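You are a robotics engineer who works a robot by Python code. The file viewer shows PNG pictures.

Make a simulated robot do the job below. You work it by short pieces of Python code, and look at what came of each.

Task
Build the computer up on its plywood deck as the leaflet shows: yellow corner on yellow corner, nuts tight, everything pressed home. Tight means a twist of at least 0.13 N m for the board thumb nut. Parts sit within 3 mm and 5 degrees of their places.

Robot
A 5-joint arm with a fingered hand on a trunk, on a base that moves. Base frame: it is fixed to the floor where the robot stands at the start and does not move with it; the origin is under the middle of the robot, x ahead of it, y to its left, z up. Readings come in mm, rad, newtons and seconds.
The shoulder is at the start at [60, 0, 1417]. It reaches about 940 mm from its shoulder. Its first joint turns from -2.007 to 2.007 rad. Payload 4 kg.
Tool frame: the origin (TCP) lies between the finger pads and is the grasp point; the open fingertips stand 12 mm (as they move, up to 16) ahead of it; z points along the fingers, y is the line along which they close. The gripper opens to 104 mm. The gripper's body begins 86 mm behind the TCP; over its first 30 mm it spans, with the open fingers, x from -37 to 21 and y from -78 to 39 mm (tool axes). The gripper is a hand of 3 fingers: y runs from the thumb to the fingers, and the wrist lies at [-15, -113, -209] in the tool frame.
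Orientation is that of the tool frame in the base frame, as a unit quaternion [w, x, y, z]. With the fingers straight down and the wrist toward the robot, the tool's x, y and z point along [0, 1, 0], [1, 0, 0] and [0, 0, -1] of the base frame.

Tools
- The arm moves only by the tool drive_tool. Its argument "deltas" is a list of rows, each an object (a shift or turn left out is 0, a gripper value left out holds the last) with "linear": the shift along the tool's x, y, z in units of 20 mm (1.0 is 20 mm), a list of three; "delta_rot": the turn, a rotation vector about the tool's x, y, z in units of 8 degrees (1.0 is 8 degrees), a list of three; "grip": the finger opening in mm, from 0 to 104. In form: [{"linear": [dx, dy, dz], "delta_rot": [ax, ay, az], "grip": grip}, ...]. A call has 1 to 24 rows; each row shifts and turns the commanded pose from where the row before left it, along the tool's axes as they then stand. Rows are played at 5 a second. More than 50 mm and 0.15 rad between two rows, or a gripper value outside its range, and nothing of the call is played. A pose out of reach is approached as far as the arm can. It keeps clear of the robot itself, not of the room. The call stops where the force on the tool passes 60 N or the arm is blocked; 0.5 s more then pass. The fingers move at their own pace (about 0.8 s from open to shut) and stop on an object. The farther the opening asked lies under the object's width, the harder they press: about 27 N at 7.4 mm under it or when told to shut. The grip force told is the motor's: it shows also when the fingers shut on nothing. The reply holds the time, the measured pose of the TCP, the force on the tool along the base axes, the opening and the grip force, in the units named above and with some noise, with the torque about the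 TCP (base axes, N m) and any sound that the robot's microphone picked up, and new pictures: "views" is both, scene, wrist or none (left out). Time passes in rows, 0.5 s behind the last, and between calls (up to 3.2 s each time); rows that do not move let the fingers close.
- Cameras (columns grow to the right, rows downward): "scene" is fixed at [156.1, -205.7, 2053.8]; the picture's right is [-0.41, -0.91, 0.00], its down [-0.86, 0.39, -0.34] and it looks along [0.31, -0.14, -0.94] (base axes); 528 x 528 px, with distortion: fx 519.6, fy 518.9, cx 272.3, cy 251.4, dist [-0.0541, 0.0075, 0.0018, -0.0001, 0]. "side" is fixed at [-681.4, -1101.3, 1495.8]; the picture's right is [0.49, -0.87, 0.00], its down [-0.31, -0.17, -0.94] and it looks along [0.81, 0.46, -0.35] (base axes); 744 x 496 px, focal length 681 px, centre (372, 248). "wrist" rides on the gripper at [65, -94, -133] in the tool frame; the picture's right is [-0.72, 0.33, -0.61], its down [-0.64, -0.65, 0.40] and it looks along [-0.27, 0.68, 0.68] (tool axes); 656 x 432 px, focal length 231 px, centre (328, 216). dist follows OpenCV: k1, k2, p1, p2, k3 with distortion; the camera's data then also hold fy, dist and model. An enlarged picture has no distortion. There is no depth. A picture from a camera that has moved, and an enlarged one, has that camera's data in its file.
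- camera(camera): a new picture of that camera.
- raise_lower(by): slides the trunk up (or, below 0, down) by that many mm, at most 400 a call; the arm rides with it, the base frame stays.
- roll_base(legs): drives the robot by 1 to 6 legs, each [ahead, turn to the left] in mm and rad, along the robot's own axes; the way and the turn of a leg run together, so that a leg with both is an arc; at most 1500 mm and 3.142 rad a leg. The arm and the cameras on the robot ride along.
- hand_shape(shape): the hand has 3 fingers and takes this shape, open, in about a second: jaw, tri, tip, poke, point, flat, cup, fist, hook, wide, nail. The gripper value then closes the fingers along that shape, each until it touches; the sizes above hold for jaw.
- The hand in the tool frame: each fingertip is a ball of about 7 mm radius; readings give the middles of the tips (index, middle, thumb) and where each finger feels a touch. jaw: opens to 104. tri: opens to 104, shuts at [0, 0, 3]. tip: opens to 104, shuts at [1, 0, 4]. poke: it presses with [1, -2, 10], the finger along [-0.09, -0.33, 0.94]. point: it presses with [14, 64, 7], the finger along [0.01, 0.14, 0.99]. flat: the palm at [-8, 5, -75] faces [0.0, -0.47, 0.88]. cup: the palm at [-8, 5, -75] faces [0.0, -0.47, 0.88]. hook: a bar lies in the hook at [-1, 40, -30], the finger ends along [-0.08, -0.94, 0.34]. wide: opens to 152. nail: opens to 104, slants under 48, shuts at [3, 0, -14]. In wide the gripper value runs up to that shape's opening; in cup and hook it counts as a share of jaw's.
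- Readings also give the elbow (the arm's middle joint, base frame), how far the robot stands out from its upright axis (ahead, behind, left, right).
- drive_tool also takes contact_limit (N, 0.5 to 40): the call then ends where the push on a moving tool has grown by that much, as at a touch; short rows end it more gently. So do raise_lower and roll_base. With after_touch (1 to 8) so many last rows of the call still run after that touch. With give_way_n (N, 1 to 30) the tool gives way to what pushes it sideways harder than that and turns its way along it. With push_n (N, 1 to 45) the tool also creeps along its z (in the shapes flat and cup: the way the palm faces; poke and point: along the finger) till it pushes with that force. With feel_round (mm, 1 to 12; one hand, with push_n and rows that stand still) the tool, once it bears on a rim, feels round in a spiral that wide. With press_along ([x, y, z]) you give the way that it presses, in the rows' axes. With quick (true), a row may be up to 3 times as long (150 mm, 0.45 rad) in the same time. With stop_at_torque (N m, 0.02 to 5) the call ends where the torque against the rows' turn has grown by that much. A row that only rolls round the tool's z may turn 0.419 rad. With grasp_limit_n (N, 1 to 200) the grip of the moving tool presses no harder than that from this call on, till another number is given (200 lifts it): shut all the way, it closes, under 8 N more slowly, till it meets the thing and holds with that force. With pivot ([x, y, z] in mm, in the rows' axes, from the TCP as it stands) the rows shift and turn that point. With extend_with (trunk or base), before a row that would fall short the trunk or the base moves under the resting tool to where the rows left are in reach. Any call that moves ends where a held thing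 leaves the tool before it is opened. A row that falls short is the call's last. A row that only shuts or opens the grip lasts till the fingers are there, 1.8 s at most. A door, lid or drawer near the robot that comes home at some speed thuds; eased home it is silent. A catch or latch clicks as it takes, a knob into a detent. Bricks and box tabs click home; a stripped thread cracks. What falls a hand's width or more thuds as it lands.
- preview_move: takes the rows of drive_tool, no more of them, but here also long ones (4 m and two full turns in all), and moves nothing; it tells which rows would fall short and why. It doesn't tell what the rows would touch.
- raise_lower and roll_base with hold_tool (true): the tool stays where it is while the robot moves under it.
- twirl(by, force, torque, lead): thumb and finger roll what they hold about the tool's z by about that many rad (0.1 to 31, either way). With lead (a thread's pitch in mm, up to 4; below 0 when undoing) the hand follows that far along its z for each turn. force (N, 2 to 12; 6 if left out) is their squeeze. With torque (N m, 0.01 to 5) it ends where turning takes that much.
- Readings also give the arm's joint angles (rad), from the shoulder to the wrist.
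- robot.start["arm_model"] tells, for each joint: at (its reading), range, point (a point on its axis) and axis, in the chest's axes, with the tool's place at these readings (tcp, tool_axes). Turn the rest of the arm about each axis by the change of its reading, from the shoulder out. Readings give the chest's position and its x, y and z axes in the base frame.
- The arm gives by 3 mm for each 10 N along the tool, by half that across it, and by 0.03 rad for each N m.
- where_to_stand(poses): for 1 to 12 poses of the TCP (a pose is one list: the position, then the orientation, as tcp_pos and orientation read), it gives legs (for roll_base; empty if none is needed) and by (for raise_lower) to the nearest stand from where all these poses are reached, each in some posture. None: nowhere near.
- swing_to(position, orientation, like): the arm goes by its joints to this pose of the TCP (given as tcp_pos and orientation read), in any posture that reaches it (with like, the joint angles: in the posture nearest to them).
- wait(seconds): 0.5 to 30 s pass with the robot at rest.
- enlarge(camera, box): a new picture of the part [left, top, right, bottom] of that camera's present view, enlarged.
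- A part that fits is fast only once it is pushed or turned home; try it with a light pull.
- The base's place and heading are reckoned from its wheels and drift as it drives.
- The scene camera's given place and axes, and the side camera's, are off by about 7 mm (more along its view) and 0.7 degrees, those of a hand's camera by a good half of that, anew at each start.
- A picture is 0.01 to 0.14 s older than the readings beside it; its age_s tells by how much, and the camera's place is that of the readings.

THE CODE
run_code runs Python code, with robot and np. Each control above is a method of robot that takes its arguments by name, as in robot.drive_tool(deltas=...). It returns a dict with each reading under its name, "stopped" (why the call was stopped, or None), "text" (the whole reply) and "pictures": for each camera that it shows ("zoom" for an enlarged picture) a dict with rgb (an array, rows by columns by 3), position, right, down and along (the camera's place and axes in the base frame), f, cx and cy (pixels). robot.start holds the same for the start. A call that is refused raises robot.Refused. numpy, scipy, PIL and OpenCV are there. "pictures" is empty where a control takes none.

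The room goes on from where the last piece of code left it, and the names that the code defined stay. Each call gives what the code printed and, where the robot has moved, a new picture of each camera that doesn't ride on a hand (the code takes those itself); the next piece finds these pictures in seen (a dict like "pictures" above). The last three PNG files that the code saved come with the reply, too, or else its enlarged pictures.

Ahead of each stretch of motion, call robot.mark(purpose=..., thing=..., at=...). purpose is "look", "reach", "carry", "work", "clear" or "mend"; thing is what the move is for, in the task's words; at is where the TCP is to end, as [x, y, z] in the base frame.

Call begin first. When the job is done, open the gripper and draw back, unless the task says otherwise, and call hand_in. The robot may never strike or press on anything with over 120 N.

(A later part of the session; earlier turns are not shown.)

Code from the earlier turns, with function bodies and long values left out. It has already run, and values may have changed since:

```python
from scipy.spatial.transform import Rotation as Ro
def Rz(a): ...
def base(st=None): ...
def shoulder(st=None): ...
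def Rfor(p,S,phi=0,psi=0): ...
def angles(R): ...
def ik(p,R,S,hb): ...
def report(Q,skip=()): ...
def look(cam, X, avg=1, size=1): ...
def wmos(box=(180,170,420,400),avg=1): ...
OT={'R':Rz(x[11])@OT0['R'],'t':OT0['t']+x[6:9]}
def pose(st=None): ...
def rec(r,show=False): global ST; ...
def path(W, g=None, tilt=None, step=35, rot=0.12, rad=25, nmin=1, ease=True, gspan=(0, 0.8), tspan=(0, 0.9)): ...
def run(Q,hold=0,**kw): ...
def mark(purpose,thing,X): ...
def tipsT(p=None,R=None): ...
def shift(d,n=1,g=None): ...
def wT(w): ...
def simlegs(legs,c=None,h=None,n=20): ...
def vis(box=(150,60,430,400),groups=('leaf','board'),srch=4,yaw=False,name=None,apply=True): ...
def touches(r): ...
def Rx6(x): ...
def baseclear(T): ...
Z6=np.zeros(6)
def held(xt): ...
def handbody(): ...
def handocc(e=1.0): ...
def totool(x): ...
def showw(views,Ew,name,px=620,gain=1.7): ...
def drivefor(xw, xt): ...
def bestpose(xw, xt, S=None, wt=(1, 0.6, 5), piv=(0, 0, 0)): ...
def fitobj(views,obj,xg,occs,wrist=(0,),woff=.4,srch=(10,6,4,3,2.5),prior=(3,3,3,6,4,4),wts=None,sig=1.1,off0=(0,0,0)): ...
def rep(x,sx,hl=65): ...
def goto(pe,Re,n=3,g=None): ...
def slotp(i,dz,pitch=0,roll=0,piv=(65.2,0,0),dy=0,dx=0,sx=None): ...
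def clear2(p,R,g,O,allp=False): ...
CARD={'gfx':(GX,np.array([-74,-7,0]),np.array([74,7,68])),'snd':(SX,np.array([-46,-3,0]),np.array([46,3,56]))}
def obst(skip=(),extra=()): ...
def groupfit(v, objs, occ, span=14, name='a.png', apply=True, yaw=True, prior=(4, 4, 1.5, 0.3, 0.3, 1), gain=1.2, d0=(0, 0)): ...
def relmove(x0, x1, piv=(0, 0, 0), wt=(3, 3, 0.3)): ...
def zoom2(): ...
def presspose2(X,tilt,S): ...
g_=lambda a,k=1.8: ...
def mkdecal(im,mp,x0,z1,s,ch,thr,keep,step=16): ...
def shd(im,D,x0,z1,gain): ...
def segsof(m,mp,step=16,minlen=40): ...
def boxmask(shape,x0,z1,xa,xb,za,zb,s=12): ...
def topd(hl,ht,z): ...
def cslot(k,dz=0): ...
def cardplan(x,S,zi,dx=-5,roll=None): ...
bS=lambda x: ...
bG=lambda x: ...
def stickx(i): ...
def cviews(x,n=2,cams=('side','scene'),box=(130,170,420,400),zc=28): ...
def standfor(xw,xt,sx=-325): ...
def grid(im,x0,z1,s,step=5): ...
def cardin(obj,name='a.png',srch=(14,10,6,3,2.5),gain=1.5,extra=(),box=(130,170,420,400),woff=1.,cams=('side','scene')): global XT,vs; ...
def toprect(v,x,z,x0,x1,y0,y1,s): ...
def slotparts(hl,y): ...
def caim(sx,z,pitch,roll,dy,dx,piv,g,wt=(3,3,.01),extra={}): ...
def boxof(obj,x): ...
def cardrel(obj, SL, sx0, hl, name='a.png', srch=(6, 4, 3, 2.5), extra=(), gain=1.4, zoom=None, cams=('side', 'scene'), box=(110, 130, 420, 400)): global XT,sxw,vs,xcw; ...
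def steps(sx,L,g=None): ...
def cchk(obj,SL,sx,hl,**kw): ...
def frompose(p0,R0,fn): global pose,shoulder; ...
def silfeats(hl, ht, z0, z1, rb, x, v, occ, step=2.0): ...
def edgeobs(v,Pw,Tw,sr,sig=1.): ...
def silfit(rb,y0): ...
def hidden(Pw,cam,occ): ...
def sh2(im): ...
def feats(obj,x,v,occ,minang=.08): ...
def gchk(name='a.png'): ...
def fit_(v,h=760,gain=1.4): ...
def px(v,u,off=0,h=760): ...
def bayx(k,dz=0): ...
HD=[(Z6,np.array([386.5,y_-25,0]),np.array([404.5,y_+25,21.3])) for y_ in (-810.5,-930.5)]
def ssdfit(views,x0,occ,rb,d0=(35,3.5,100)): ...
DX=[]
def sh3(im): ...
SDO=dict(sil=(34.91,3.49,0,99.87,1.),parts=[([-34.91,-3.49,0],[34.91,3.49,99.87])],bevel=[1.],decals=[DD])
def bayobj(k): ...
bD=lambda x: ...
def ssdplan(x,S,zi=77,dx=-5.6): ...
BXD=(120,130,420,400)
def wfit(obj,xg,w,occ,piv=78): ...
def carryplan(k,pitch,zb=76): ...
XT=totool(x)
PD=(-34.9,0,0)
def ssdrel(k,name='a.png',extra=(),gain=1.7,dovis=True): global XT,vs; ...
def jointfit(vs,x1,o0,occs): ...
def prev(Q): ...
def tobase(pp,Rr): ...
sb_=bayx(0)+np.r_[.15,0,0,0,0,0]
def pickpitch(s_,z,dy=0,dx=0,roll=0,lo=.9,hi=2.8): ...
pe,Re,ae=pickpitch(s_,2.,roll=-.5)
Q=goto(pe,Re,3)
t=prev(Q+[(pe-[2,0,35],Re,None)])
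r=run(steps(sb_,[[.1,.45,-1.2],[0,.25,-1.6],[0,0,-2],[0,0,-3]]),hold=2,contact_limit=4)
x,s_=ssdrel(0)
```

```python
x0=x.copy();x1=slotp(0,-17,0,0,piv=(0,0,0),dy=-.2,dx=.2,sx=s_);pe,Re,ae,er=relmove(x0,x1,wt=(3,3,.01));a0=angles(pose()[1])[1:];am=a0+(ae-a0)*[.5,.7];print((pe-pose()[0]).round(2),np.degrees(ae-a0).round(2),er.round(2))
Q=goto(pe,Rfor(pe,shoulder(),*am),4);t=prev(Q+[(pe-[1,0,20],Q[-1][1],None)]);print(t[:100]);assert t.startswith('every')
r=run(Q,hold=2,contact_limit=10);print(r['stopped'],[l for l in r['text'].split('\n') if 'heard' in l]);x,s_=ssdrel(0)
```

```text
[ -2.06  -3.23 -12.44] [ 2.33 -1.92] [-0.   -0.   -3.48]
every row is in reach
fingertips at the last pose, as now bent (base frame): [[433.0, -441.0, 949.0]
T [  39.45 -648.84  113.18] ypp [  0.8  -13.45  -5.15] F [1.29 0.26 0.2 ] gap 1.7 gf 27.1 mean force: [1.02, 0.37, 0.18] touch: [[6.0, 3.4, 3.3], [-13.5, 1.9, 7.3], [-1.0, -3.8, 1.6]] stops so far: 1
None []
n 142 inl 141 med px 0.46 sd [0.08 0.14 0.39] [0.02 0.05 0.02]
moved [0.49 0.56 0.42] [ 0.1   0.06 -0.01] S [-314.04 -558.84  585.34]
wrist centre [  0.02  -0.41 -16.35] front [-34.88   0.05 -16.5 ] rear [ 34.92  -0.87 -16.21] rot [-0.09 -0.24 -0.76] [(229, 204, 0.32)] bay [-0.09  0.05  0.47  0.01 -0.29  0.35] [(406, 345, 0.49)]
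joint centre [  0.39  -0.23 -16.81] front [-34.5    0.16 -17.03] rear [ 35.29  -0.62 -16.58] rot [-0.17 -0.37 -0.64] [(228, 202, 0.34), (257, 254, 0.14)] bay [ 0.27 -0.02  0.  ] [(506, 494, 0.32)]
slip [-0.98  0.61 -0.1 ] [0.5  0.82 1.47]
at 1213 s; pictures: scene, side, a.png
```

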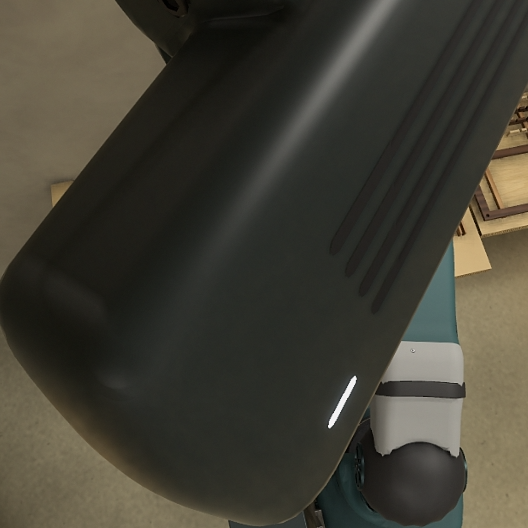

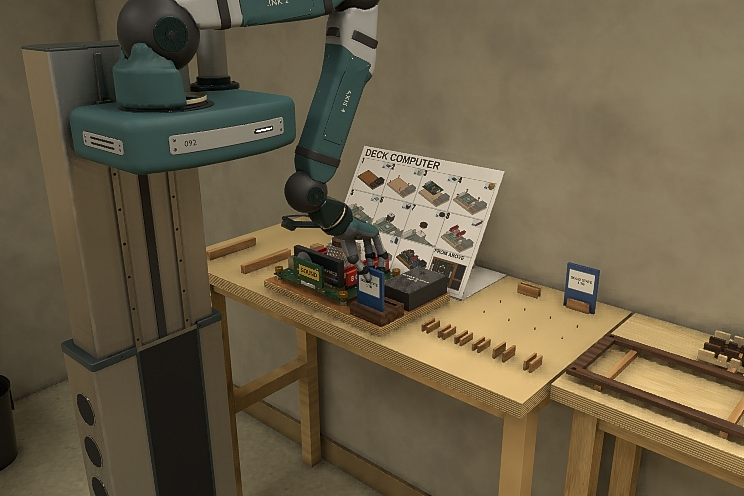

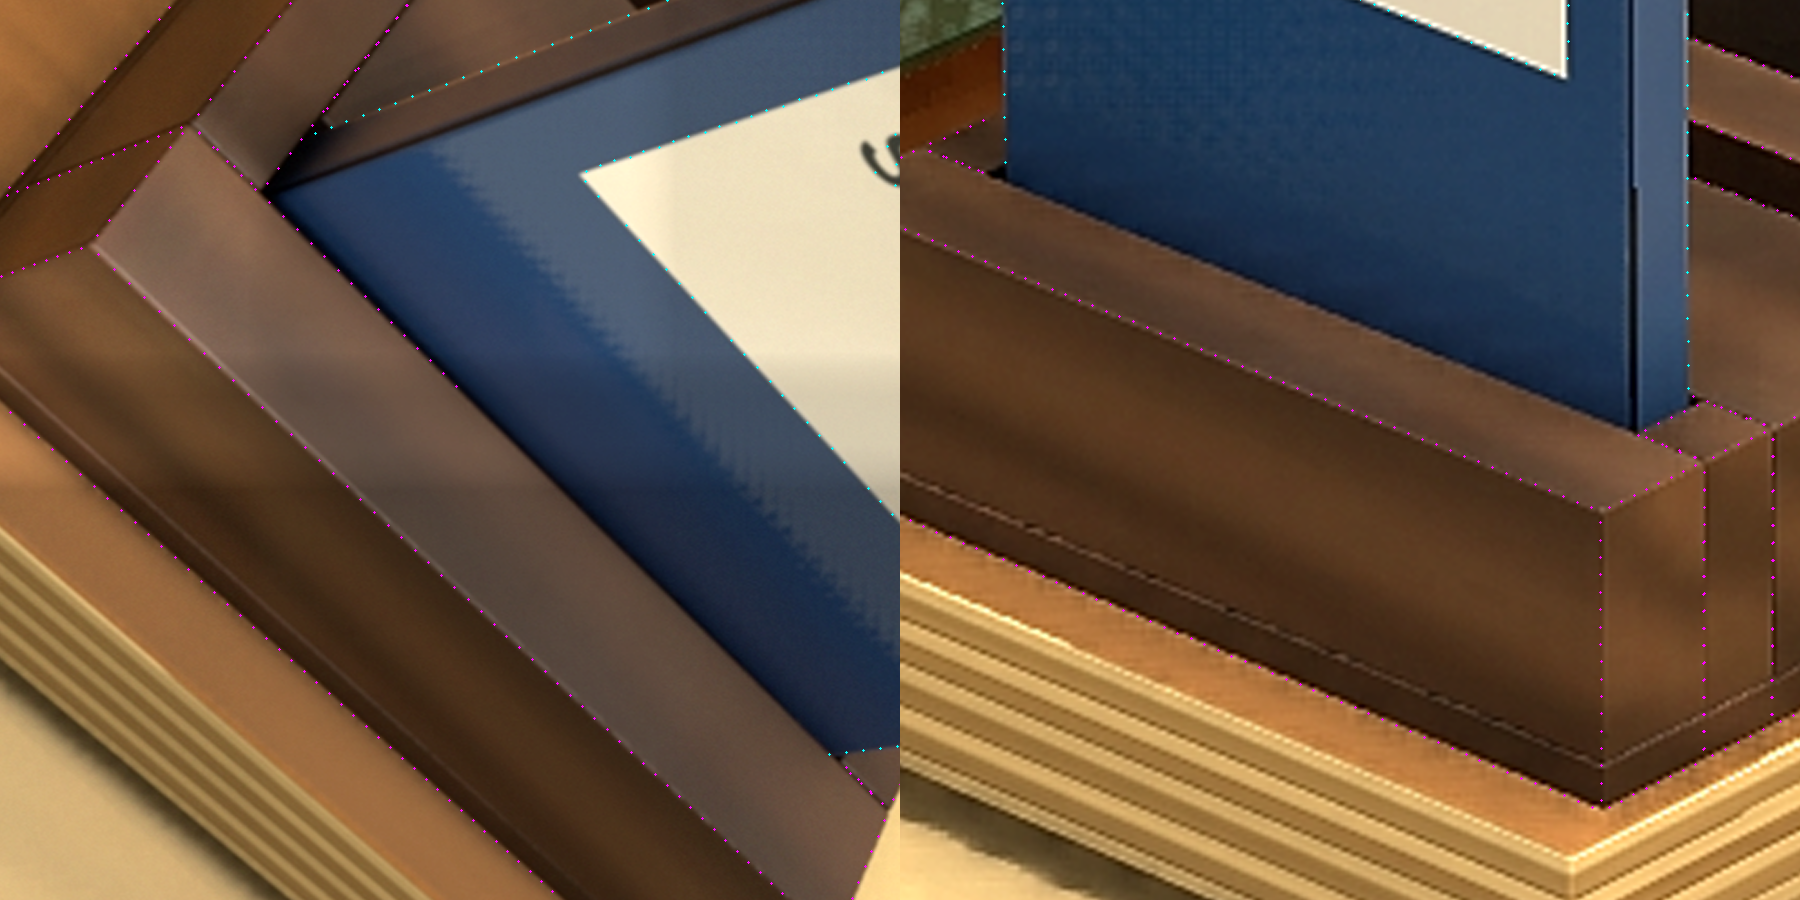

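```python
r=run(steps(sb_,[[-.03,-.08,-1.9]]*7),hold=2,contact_limit=24);print(r['stopped'],[l for l in r['text'].split('\n') if 'heard' in l]);x,s_=ssdrel(0)
```

```text
T [  40.94 -649.55  105.97] ypp [  0.78 -13.62  -5.46] F [ 1.93 -0.61 20.6 ] gap 1.7 gf 26.5 mean force: [1.29, -0.98, 20.16] touch: [[6.5, 4.1, 2.7], [-7.2, 2.9, 4.4], [-0.1, -2.1, 1.8]] heard: snap stops so far: 1
None ['heard: snap']
n 136 inl 136 med px 0.45 sd [0.08 0.15 0.38] [0.02 0.05 0.02]
moved [-1.45  0.47  1.52] [0.09 0.03 0.01] S [-315.15 -558.97  586.06]
wrist centre [ -0.65  -0.49 -20.96] front [-35.55  -0.16 -20.94] rear [ 34.25  -0.81 -20.98] rot [ 0.03  0.04 -0.53] [(225, 206, 0.31)] bay [-0.13  0.09  0.59 -0.01 -0.21  0.34] [(392, 331, 0.48)]
joint centre [ -0.09  -0.21 -21.66] front [-34.99   0.07 -21.69] rear [ 34.81  -0.48 -21.62] rot [-0.2  -0.06 -0.45] [(227, 197, 0.32), (251, 248, 0.11)] bay [0.23 0.01 0.  ] [(496, 479, 0.32)]
slip [-1.56 -0.03  1.38] [-0.35  0.46  0.23]
at 1215 s; pictures: scene, side, a.png
```

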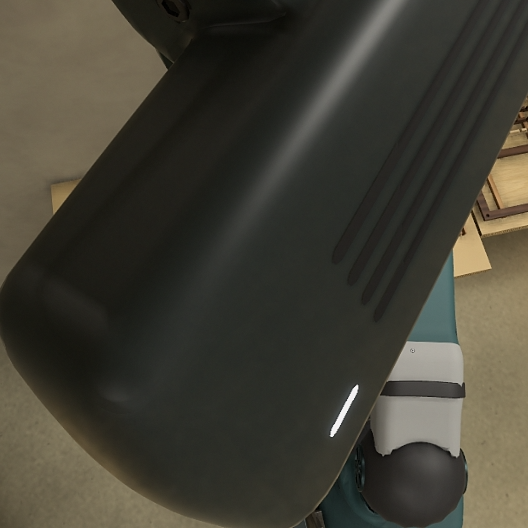

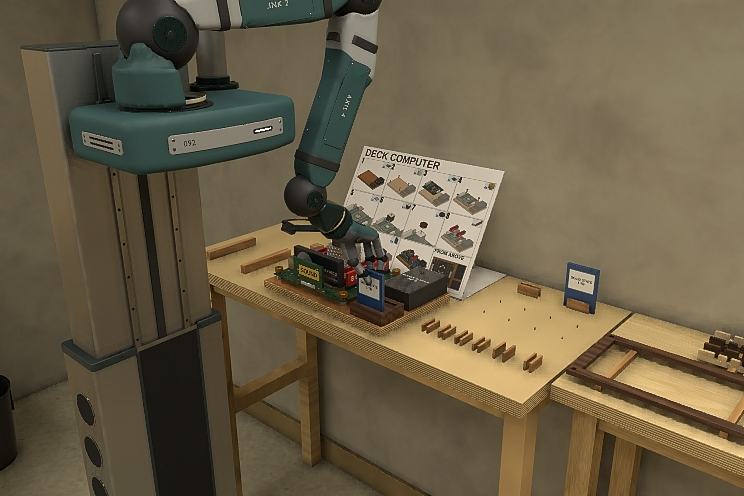

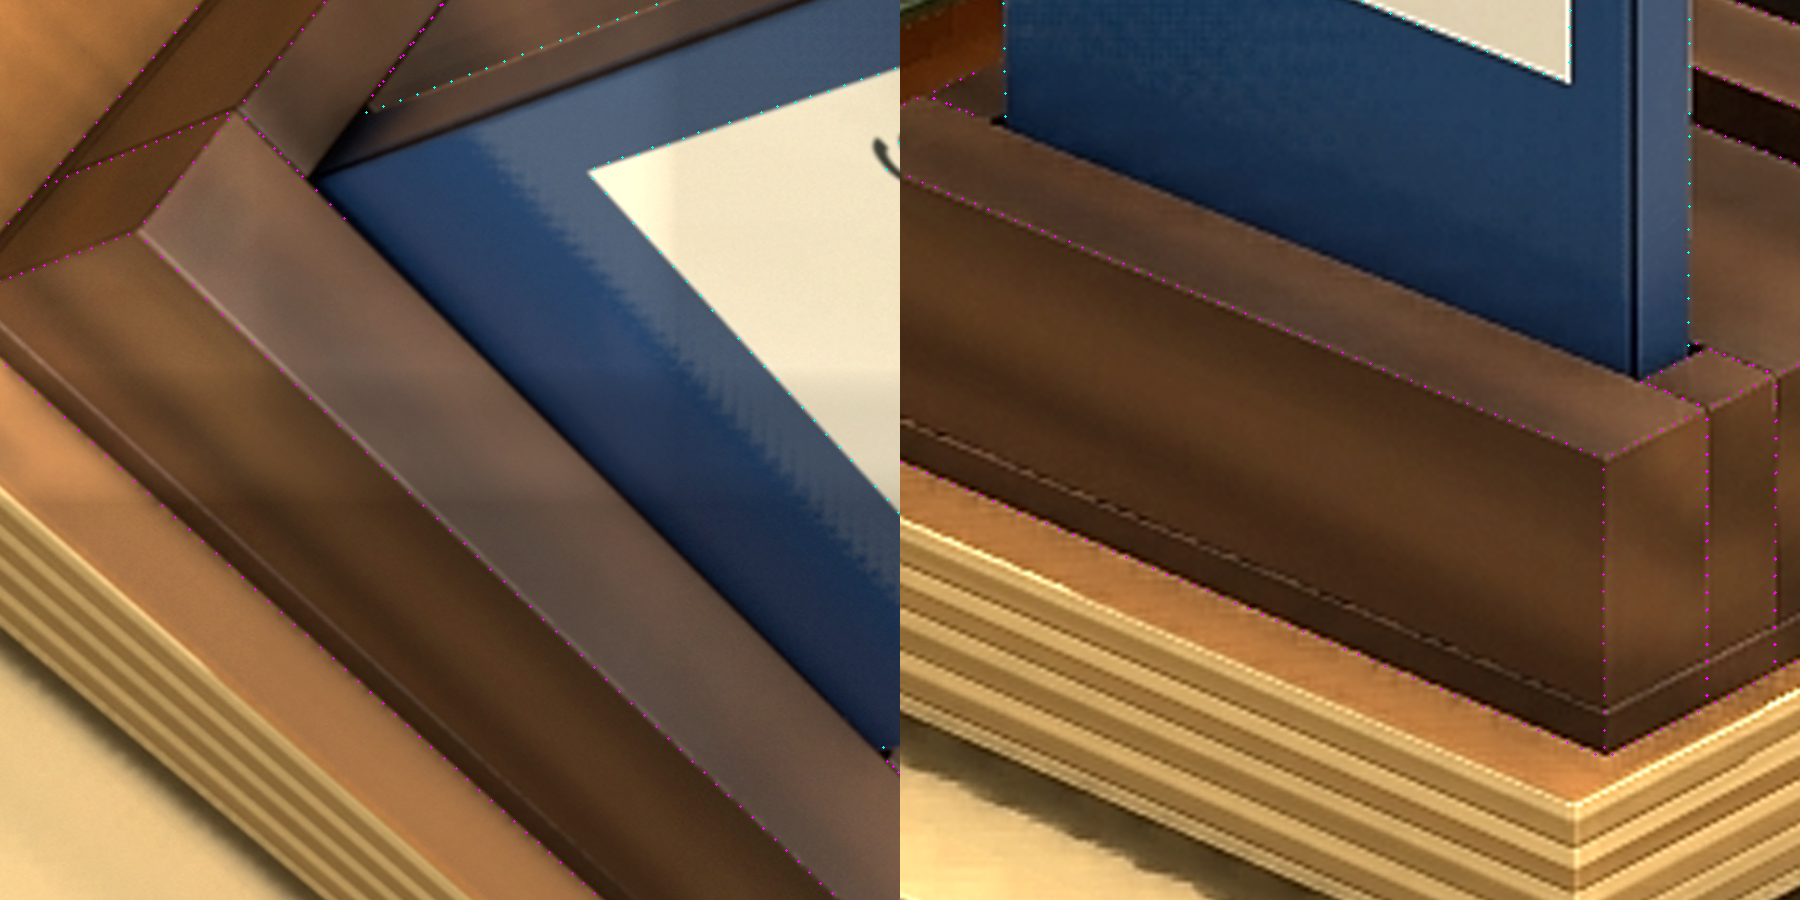

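```python
p,R=pose();CARD['d1']=bD(bayx(0,-21.8))
Q0=steps(sb_,[[0,.3,3.5],[0,.3,3.5],[0,0,1],[0,0,6]],g=[None,None,18,18])
Q1=frompose(Q0[-1][0],Q0[-1][1],lambda:path([p+[1,0,44],p+[40,-8,62]],tilt=np.radians([-11,-1]),step=22,rad=14,tspan=(.5,1)))
Q=Q0+Q1;t=prev(Q);print(t[:100],[clear2(q_[0]-[0,0,5],q_[1],18,{'d':CARD['d1']})[1][0] for q_ in Q[3:]]);assert t.startswith('every')
mark('clear','first SSD',Q[-1][0]);r=run(Q);print(r['stopped'],touches(r),[l for l in r['text'].split('\n') if 'heard' in l])
q=vis((100,0,480,330),srch=18,yaw=True)
vs=[look('side',bayx(0)[:3]+[0,0,35],3),wT(wmos((100,60,430,400),1))];sb=[(sb_,np.array([-43,-16,-26]),np.array([43,54,0]))]+handocc()+handbody()
x,off,inf,Ew=fitobj(vs,SDO,bayx(0,-21.8),[sb,sb],wrist=(1,),woff=.6,srch=(10,6,3,2.5));print(*rep(x,sb_,34.9),inf);showw(vs,Ew,'a.png',px=660,gain=1.5)
for sy in (-775,-795):
    S=np.array([-314,sy,585.]);p_,R_,a=ssdplan(DX[1],S,83);K=ik(p_,R_,S,-np.pi/2);print(sy,np.degrees(a),K[0],K[2])
print(base(),baseclear(simlegs([[230,0]])))
```

```text
every row is in reach
fingertips at the last pose, as now bent (base frame): [[475.0, -450.0, 1018.0 [4.2, 4.1, 8.8, 17.2, 26.8, 32.1]
T [  79.55 -655.09  164.61] ypp [ -0.54 -10.95  -0.89] F [-0.7   0.07  0.4 ] gap 18.3 gf 0.0 stops so far: 1
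None None []
n 152 inl 152 med px 0.4 sd [0.16 0.18 0.38] [0.02 0.06 0.02]
moved [-0.16 -0.88 -1.51] [ 0.14  0.28 -0.12] S [-314.23 -559.08  585.05]
centre [  0.14  -0.16 -21.44] front [-34.76   0.15 -21.48] rear [ 35.04  -0.46 -21.4 ] rot [ 0.04 -0.06 -0.5 ] ([(345, 338, 0.28), (348, 345, 0.28)], array([0.4 , 0.38, 0.24, 0.19, 0.1 , 0.1 ]))
-775 [-9.82  0.09] [-1.35  1.64  0.72  0.11 -0.28] 675.4201648768743
-795 [-8.67  0.09] [-1.37  1.63  0.76  0.1  -0.25] 672.3680499078977
(array([-314.3 , -500.25,  585.05]), np.float64(-1.5747108833388852)) {'legL': 269, 'legR': 116, 'bin': 901, 'wall': 434}
at 1217 s; pictures: scene, side, a.png
```

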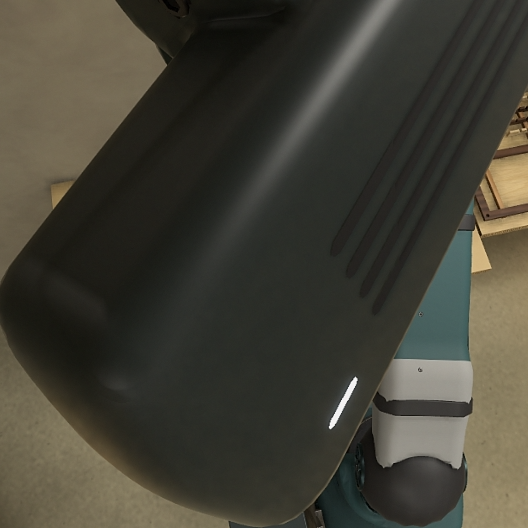

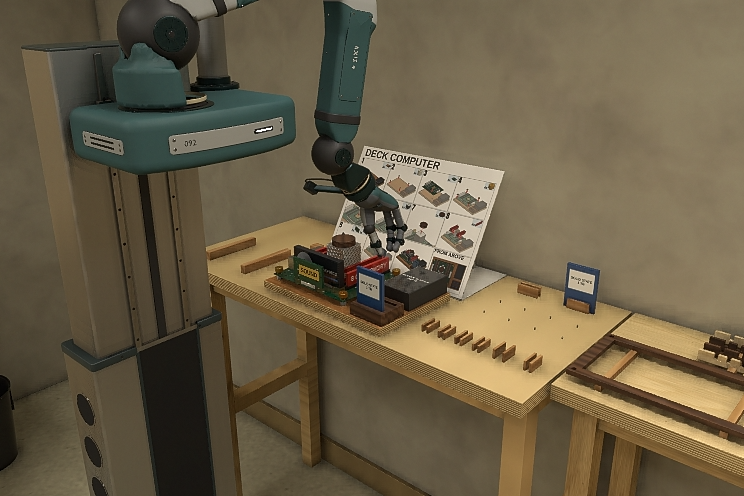

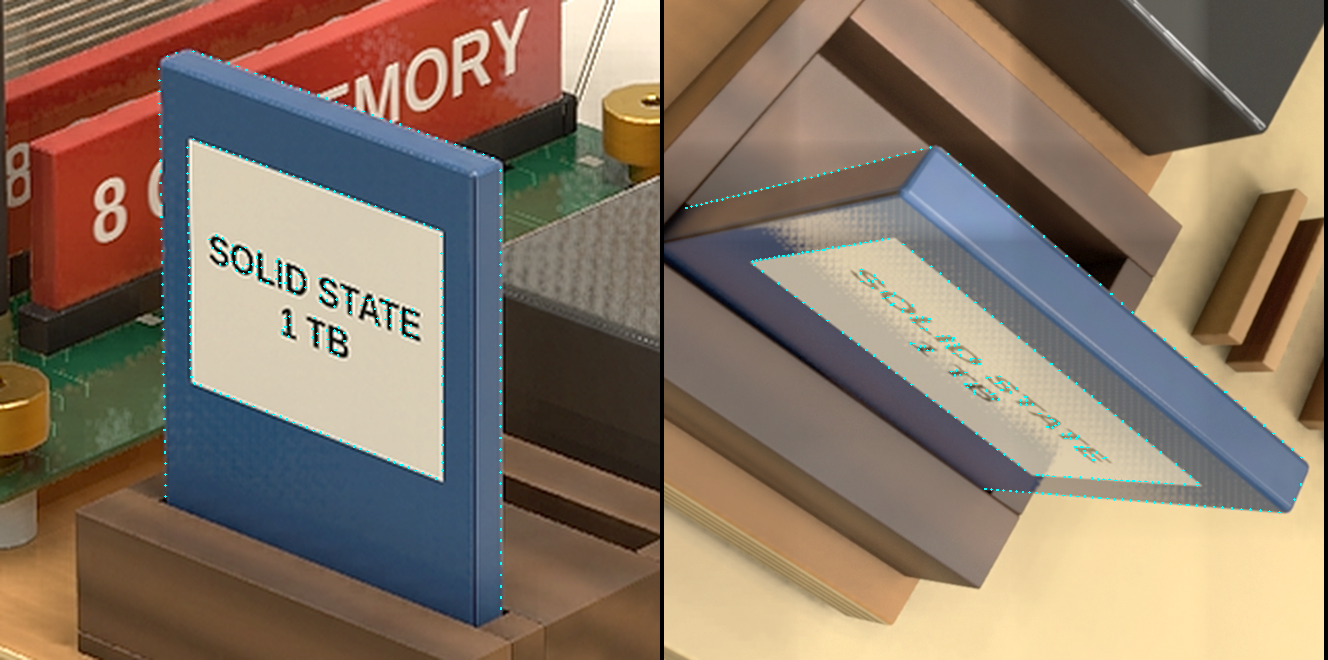

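```python
pD,RD,aD=ssdplan(DX[1],np.array([-314,-787,585.]),83);mark('reach','second SSD',pD)
r=rec(robot.roll_base(legs=[[228,0]]));print(r['stopped'],shoulder())
w=wT(wmos((100,0,560,432),1));HO=handocc()+handbody()
dd,_=groupfit(w,[(SDO,DX[1],[HD[1]])],HO,span=14,name='b.png',prior=(3,3,1.2,.15,.15,.3));assert np.linalg.norm(dd)<14
S=shoulder();pD,RD,aD=ssdplan(DX[1],S,83);print(pD,np.degrees(aD),ik(pD,RD,S,base()[1]))
ph=pD+[-1,0,37];Q=path([ph+[-24,3,26],ph],tilt=aD,step=38,rad=30,tspan=(0,.8));report(Q);t=prev(Q+goto(pD,RD,1));print(t[:100],min(clear2(q_[0],q_[1],18.3,obst())[1] for q_ in Q));assert t.startswith('every')
r=run(Q,hold=1)
w=wT(wmos((100,100,460,432),1));HO=handocc()+handbody()
groupfit(w,[(SDO,DX[1],[HD[1]])],HO,span=8,apply=False)
```

```text
T [  79.91 -879.36  162.81] ypp [ -0.48 -10.92  -0.78] F [ 0.28  0.41 -0.9 ] gap 18.3 gf 0.0 stops so far: 1
None [-315.08 -783.03  584.95]
seen shift [2.14 2.7  0.24] turn [-0.01  0.    0.03] n 380 377 0.29 tcp moves [-2.11 -2.53 -0.25]
T [  77.8  -881.89  162.56] [ -0.52 -10.92  -0.78] S [-317.14 -785.31  584.7 ]
[ 395.16 -929.96   88.03] [-9.19  0.09] (array([-1.36,  1.65,  0.71,  0.12, -0.26]), array([  11.15, -854.52,  521.9 ]), np.float64(676.4726921847242))
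rows 11 clear (12.4, 'ssd', 0, 10) | q (array([-1.36,  1.04,  0.87, -0.8 , -0.3 ]), array([-1.33,  1.51,  2.22,  0.1 , -0.26]), 661)
every row is in reach
fingertips at the last pose, as now bent (base frame): [[789.0, -738.0, 943.0] (15.7, 0)
T [ 394.14 -929.87  126.28] ypp [-0.24 -8.96  0.3 ] F [-0.5  -0.02  0.3 ] gap 18.3 gf 0.1 stops so far: 1
seen shift [-0.22  1.52  1.02] turn [-0.07 -0.12  0.09] n 333 333 0.29 tcp moves [ 0.49 -1.67 -1.02]
at 1222 s; pictures: scene, side, b.png, a.png
```

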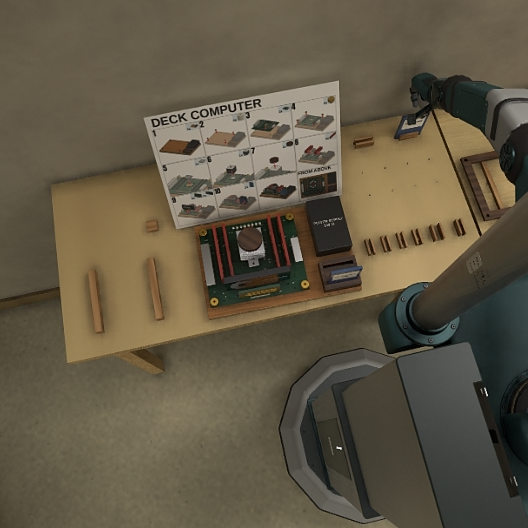

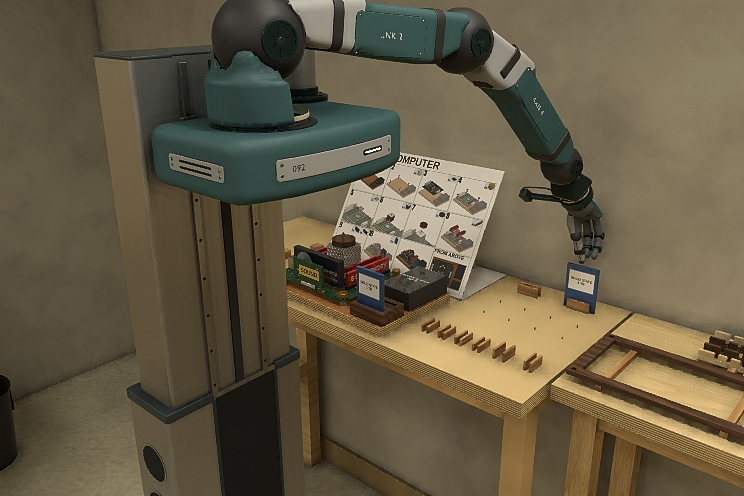

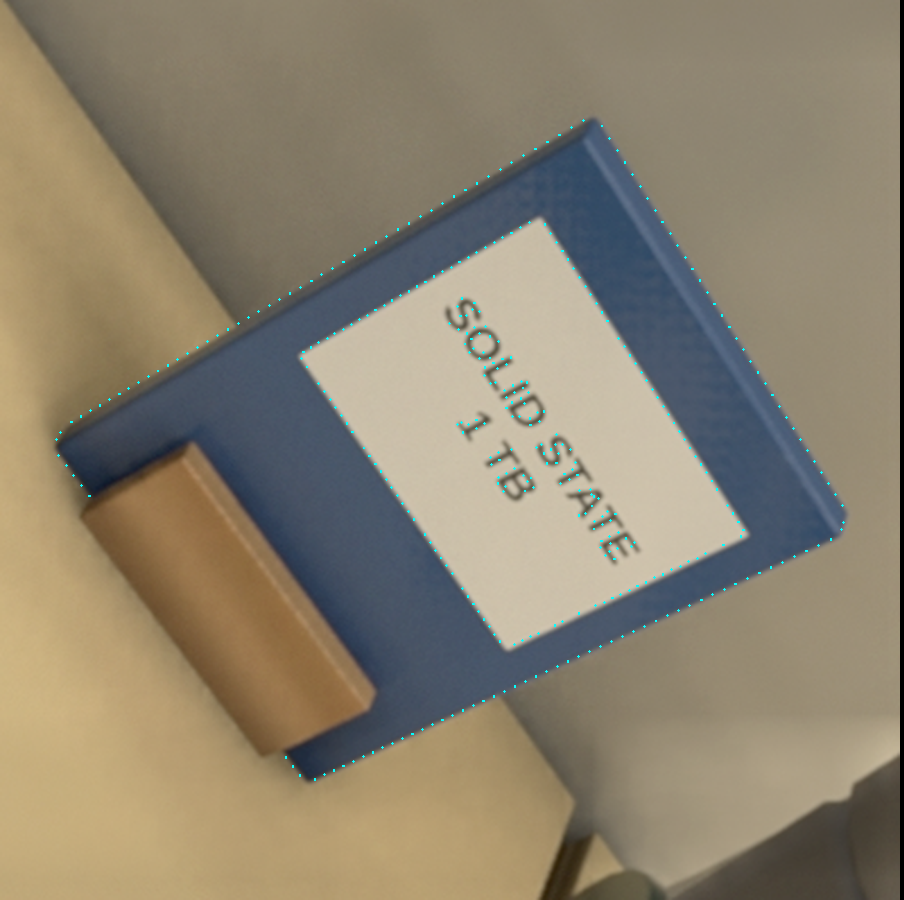

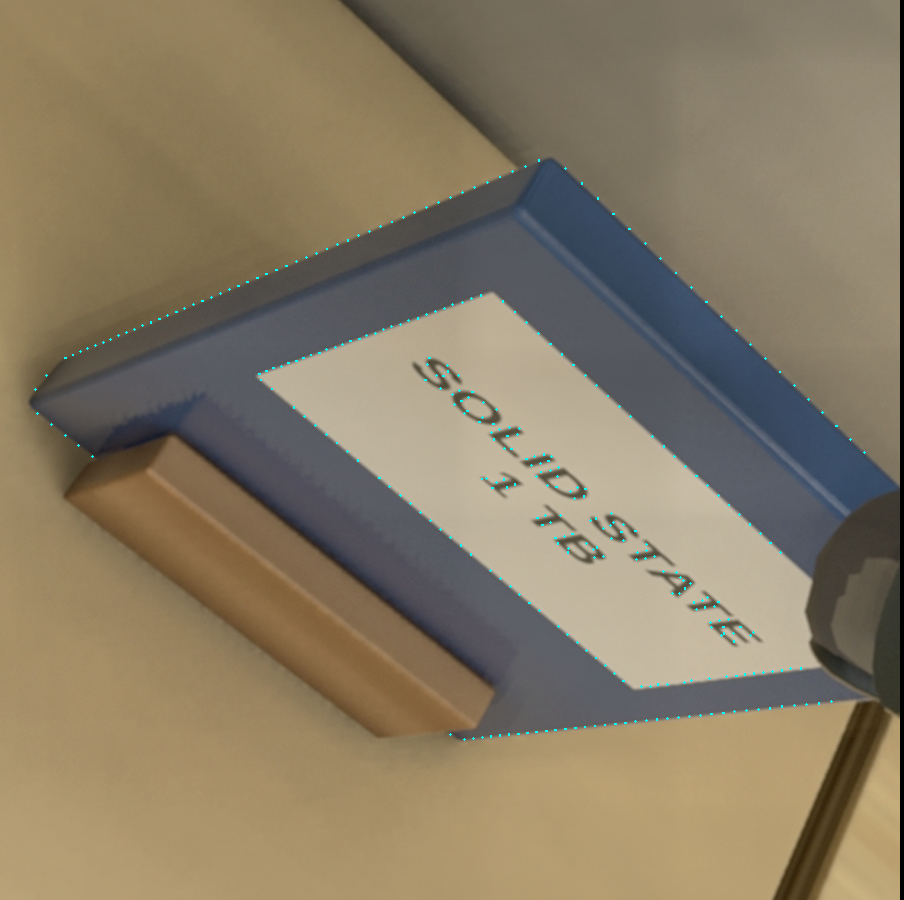

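```python
OT['t']=OT['t']+np.array([.45,-1.5,-.9])
S=shoulder();pD,RD,aD=ssdplan(DX[1],S,84);pD=pD+[1.3,0,0]
r=run(goto(pD,RD,4),hold=1,contact_limit=4);print(r['stopped'],touches(r));tp=(tipsT()-DX[1][:3])@Rx6(DX[1]);print(tp.round(1))
if not r['stopped'] and abs((tp[0,1]+tp[2,1])/2-.3)<2.4:
    r=rec(robot.drive_tool(deltas=[{'grip':0},{},{}],grasp_limit_n=200));print(touches(r),((tipsT()-DX[1][:3])@Rx6(DX[1])).round(1))
w=wT(wmos(BXD,1));HO=handocc()+handbody()
x,E,inf=wfit(SDO,DX[1],w,HO+[HD[1]],piv=84);print(x[:3],np.degrees(Ro.from_matrix(Rz(-np.pi/2).T@Rx6(x)).as_rotvec()),inf,len(E[0][0]));XT=totool(x);print(XT[0],np.degrees(Ro.from_matrix(XT[1]).as_euler('xyz')));showw([w],E,'a.png',px=760,gain=1.5)
```

```text
T [ 396.29 -930.4    88.95] ypp [ 0.05 -9.17 -0.01] F [ 0.93 -0.66 -0.1 ] gap 18.3 gf 0.0 stops so far: 1
None None
[[ -5.1  17.3  84.1]
 [ 11.2  17.4  86. ]
 [  0.5 -15.8  86. ]]
T [ 396.27 -930.4    88.79] ypp [ 0.05 -9.18 -0.06] F [-0.19 -0.31 -0.7 ] gap 0.6 gf 27.1 mean force: [-0.04, -0.11, 0.31] touch: [[3.6, 4.1, 2.5], [-10.4, 4.2, 3.9], [-1.3, -3.5, 2.7]] stops so far: 1
[[3.6, 4.1, 2.5], [-10.4, 4.2, 3.9], [-1.3, -3.5, 2.7]] [[-3.1  9.3 85.1]
 [11.6  9.  85.6]
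 [ 1.6 -6.4 85.3]]
[ 394.73 -929.86    0.9 ] [-1.01  0.18 -0.36] ([(254, 251, 0.27)], array([0.13, 0.14, 0.27, 0.14, 0.18, 0.19])) 254
[14.56 -1.63 86.67] [ 178.86   -9.36 -179.58]
at 1225 s; pictures: scene, side, a.png
```

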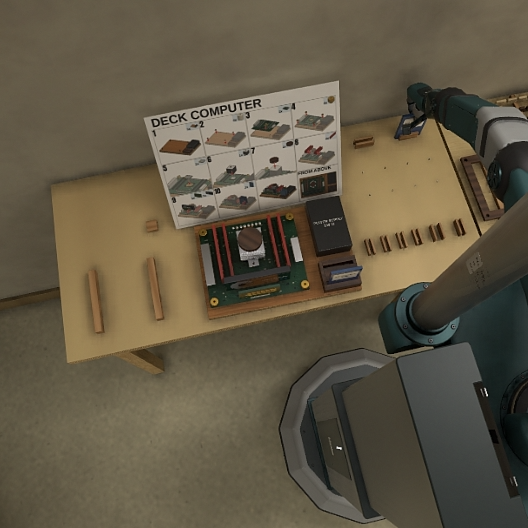

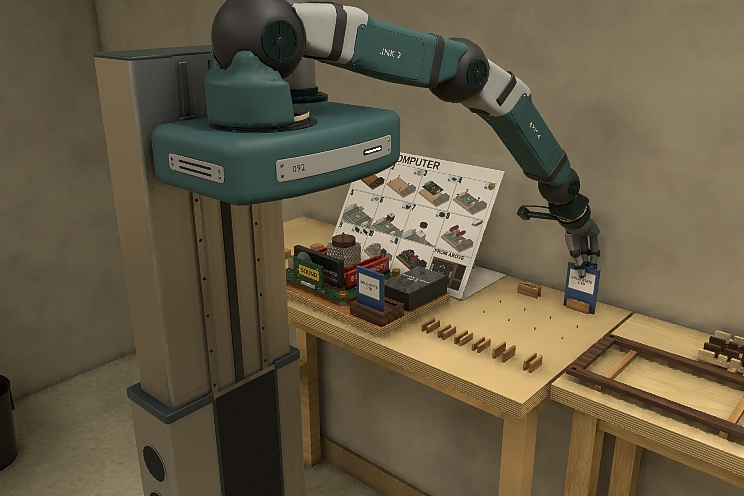

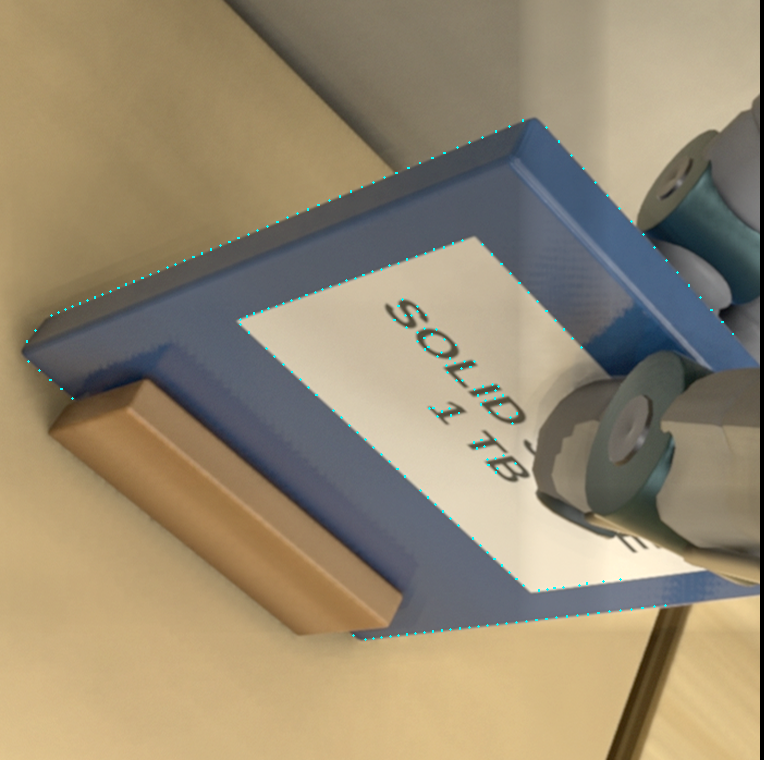

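```python
CARD['ssd2']=(Z6,np.array([386.5,-955,0]),np.array([404.5,-905,21.3]))
pe,ae,pc=carryplan(1,-2,zb=76);pc=pc+[3,0,0];p,R=pose()
Q=shift([0,0,6])+path([p+[0,0,32],p+[-20,3,78],pc],tilt=ae,step=36,rad=40,tspan=(.25,.9));t=prev(Q);print(t[:100]);assert t.startswith('every')
mark('carry','second SSD',pe);r=run(Q);print(r['stopped'],touches(r))
w=wT(wmos(BXD,1));HO=handocc()+handbody();xg=held(XT);x,E,inf=wfit(SDO,xg,w,HO,piv=84);print((x-xg)[:3],np.degrees(Ro.from_matrix(Rx6(xg).T@Rx6(x)).as_rotvec()),inf,x[:3]);XT=totool(x)
q=vis((100,0,480,330),srch=18,yaw=True)
sb_=bayx(1)+np.r_[.2,0,0,0,0,0];xw=slotp(0,3,-2,0,piv=PD,dy=0,dx=.2,sx=sb_);d,Sn=drivefor(xw,XT);pe,Re,ae,er=bestpose(xw,XT,Sn,piv=PD);print(d,pe,np.degrees(ae),ik(pe,Re,Sn,base()[1])[0],held(XT)[:3]+Sn-shoulder(),clear2(pe-[0,0,27],Re,10,obst(('bay',)),True));showw([w],E,'a.png',px=600,gain=1.5)
```

```text
drive -245.46447752856093 [  77.46 -647.42  138.86] [-11.37  -1.05] [  81.07 -892.88  163.86] [-1.31  1.04  2.27 -0.85 -0.31]
every row is in reach
fingertips at the last pose, as now bent (base frame): [[472.0, -687.0, 1019.0
T [  84.8  -892.84  163.84] ypp [ -0.92 -11.48  -1.05] F [-0.39 -0.32 -0.6 ] gap 0.5 gf 27.1 touch: [[3.9, 4.2, 4.6], [-12.6, 3.4, 2.6], [-1.1, -3.6, 2.9]] stops so far: 1
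None [[3.9, 4.2, 4.6], [-12.6, 3.4, 2.6], [-1.1, -3.6, 2.9]]
[ 2.54 -4.12  0.47] [ 1.94 -2.6  -6.51] ([(287, 268, 0.28)], array([0.11, 0.12, 0.23, 0.12, 0.13, 0.19])) [  87.29 -899.94   76.46]
few 3
-177.26050419813015 [  77.78 -647.65  139.88] [-8.64  0.94] [-1.46  1.1   2.25 -0.85 -0.25] [  87.57 -722.68   76.46] [('d1', (5.9, 43)), ('psu', (40.3, 0)), ('deck', (79.1, 0))]
at 1228 s; pictures: scene, side, a.png
```

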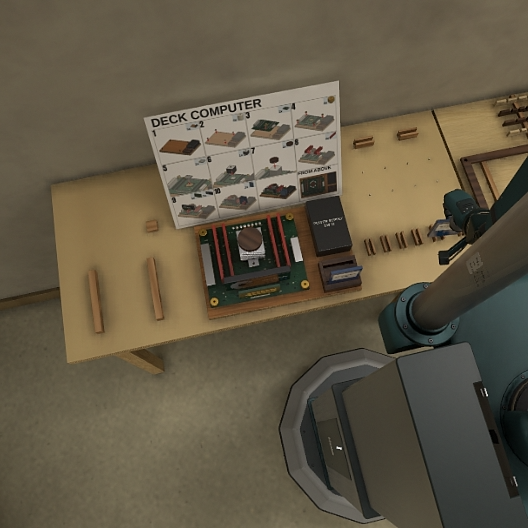

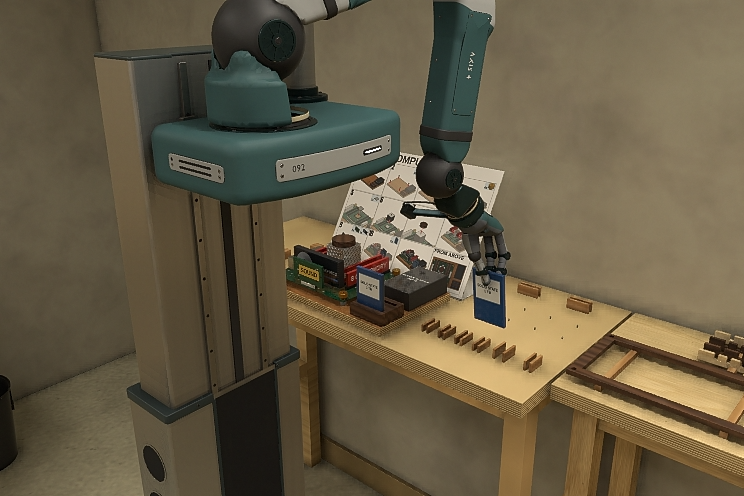

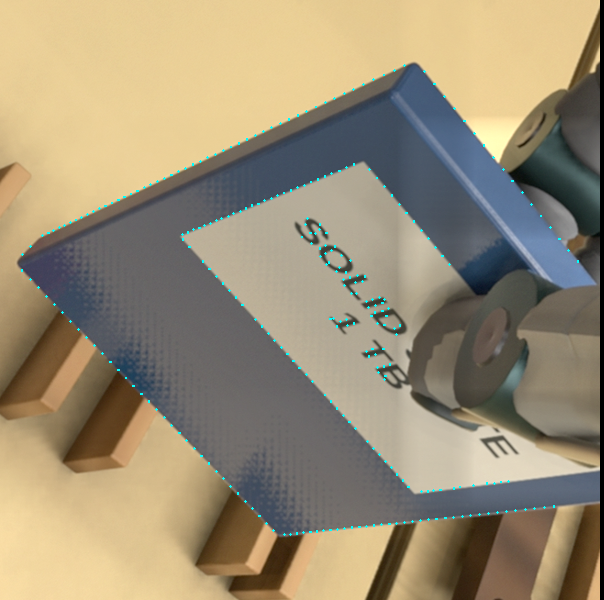

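```python
r=rec(robot.roll_base(legs=[[round(float(d),1),0]]));print(r['stopped'])
q=vis((100,0,480,330),srch=18,yaw=True);q=vis((100,0,480,330),srch=4,yaw=True)
EX=[CARD['d1']]
x,s_=ssdrel(1,dovis=False,extra=EX)
pe,Re,ae=pickpitch(s_,2.5)
```

```text
T [  82.19 -719.43  163.1 ] ypp [ -0.83 -11.45  -0.94] F [ 0.38  0.42 -0.5 ] gap 1.1 gf 27.1 touch: [[4.2, 4.2, 3.5], [-10.5, 2.9, 3.8], [-1.5, -3.1, 2.5]] stops so far: 1
None
n 115 inl 114 med px 0.39 sd [0.23 0.45 0.5 ] [0.04 0.08 0.06]
moved [3.14 5.92 0.7 ] [ 0.09  0.1  -0.15] S [-313.44 -606.17  585.51]
n 114 inl 113 med px 0.4 sd [0.23 0.45 0.5 ] [0.04 0.08 0.06]
moved [ 0.01 -0.01 -0.01] [0.1 0.1 0. ] S [-313.44 -606.2   585.5 ]
wrist centre [68.57  9.81 27.61] front [33.88 13.03 25.57] rear [103.26   6.59  29.66] rot [ 0.6  -3.39 -5.28] [(288, 262, 0.26)] bay [ 0.16 -0.22  0.46 -0.31  0.18  0.29] [(334, 281, 0.38)]
joint centre [68.58 10.12 27.47] front [33.88 13.24 25.4 ] rear [103.28   7.    29.53] rot [ 0.36 -3.42 -5.12] [(291, 266, 0.29), (351, 346, 0.12)] bay [ 0.18 -0.08  0.  ] [(439, 431, 0.32)]
slip [-1.24 -1.88 -0.48] [-1.6   1.2   1.25]
pitch -1.0 [ -7.8  64.9 -24.2] [-9.02 -0.66] yaw left 0.43
at 1230 s; pictures: scene, side, a.png
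```

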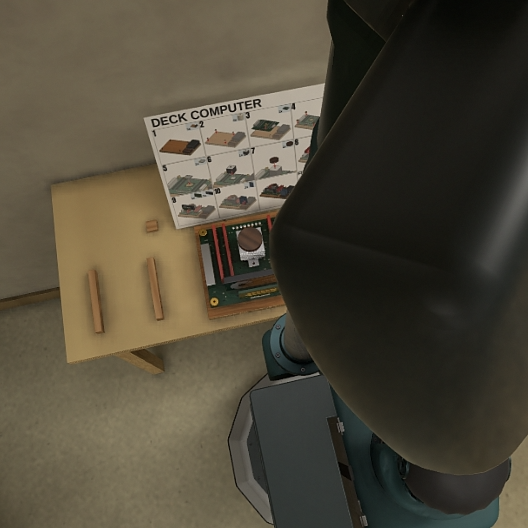

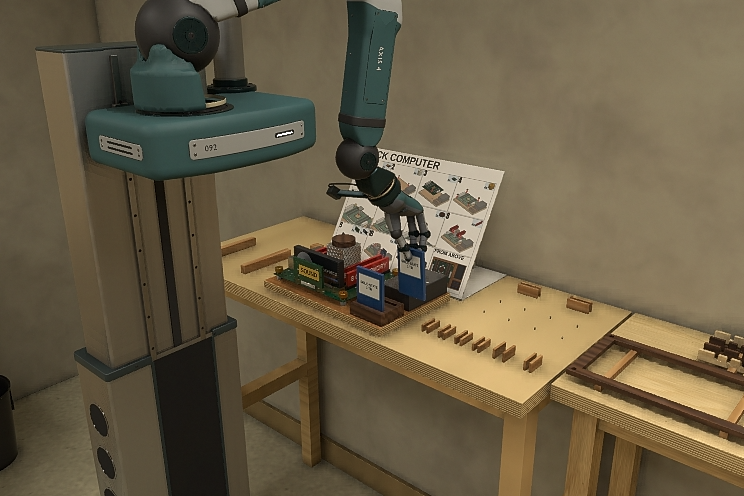

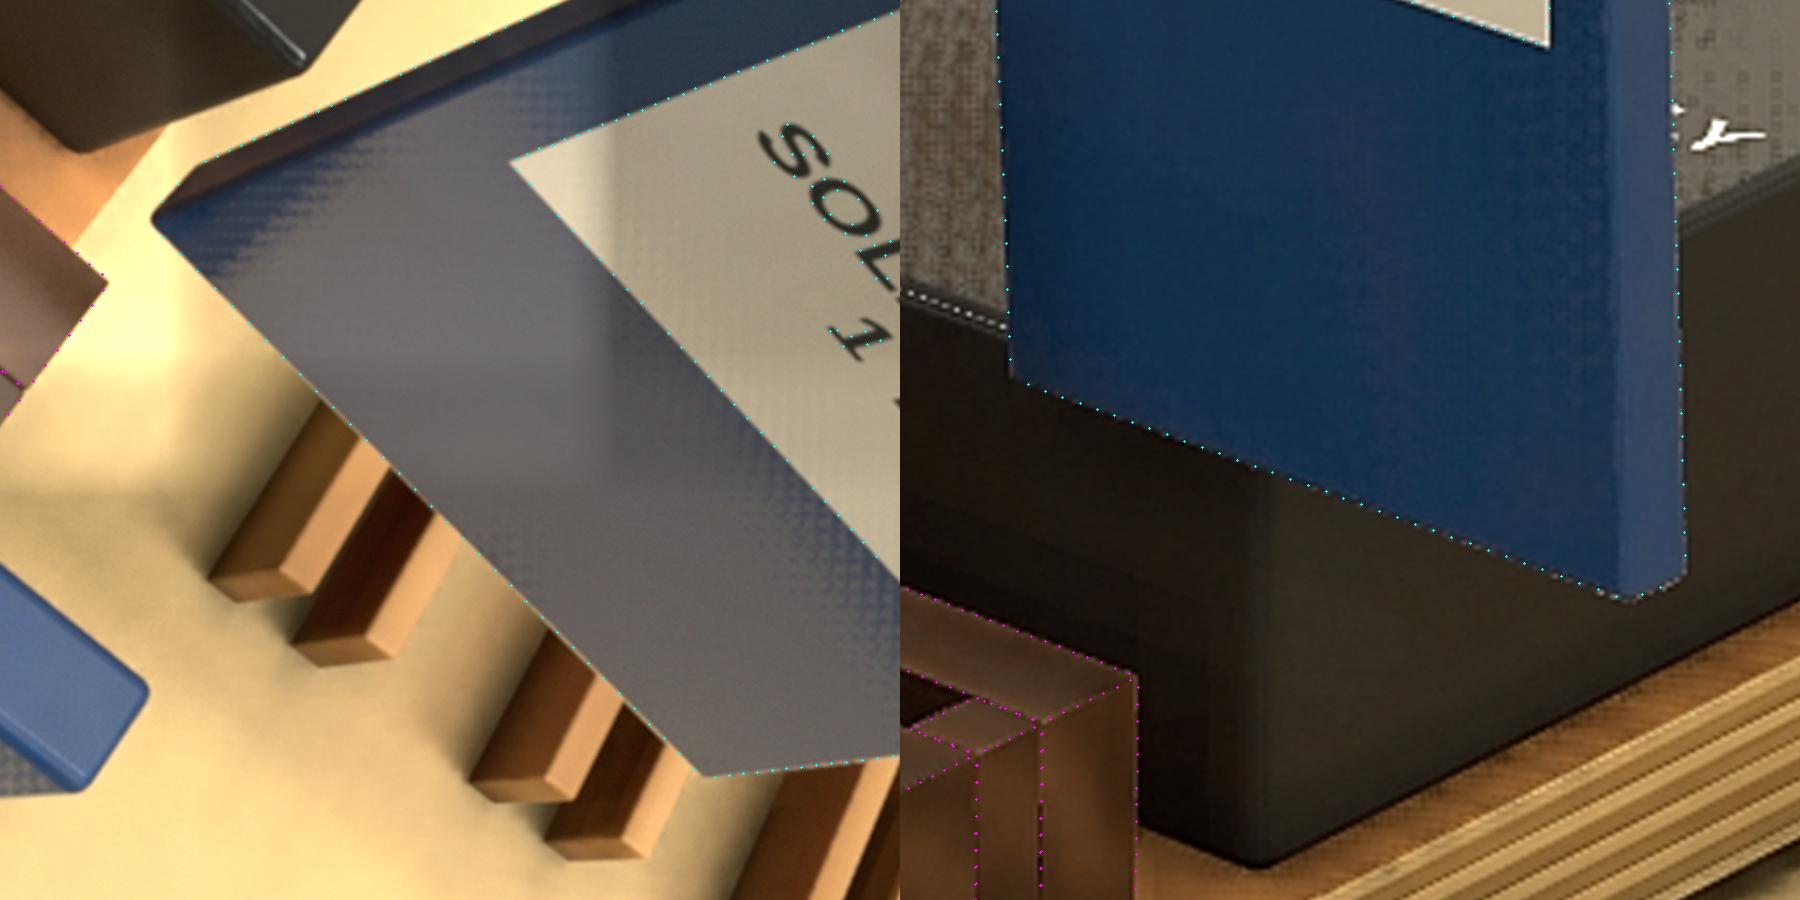

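```python
pe,Re,ae=pickpitch(s_,3.5);p,R=pose()
Q=path([pe+[1,-3,16],pe],tilt=ae,step=18,rad=16,tspan=(0,.7));t=prev(Q+[(pe-[1,0,38],Re,None)]);print(t[:100],min(clear2(q_[0],q_[1],1,obst(('bay',)))[1] for q_ in Q));assert t.startswith('every')
mark('carry','second SSD',pe);r=run(Q,hold=2,contact_limit=3);print(r['stopped']);x,s_=ssdrel(1,extra=EX)
pe,Re,ae=pickpitch(s_,1.8)
```

```text
pitch -1.0 [ -7.8  64.9 -23.2] [-9.02 -0.66] yaw left 0.43
every row is in reach
fingertips at the last pose, as now bent (base frame): [[474.0, -443.0, 957.0] (20.4, 14)
T [  77.78 -648.48  140.02] ypp [ 4.44 -8.84 -0.48] F [ 0.3  -0.09 -1.  ] gap 1.0 gf 27.0 mean force: [0.22, -0.17, -0.64] touch: [[4.9, 4.3, 3.0], [-12.3, 3.0, 3.7], [-2.4, -3.3, 3.6]] stops so far: 1
None
n 159 inl 157 med px 0.44 sd [0.12 0.14 0.36] [0.02 0.05 0.02]
moved [-0.3   0.21 -0.02] [ 0.11  0.13 -0.02] S [-314.18 -605.72  585.18]
wrist centre [-0.83 -2.64  3.9 ] front [-35.7   -4.07   3.76] rear [34.04 -1.21  4.03] rot [-1.67 -0.26  2.34] [(257, 238, 0.31)] bay [ 0.06  0.1   0.84 -0.06  0.06  0.38] [(375, 280, 0.46)]
joint centre [-0.62 -2.41  3.69] front [-35.49  -3.93   3.56] rear [34.24 -0.9   3.82] rot [-1.79 -0.25  2.49] [(261, 237, 0.3), (278, 276, 0.28)] bay [0.22 0.   0.  ] [(485, 470, 0.47)]
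slip [-0.51 -2.43  0.58] [-1.58  0.59  2.18]
pitch 1.1 [-0.3 -2.5 -1.2] [-7.63 -2.36] yaw left -0.07
at 1234 s; pictures: scene, side, a.png
```

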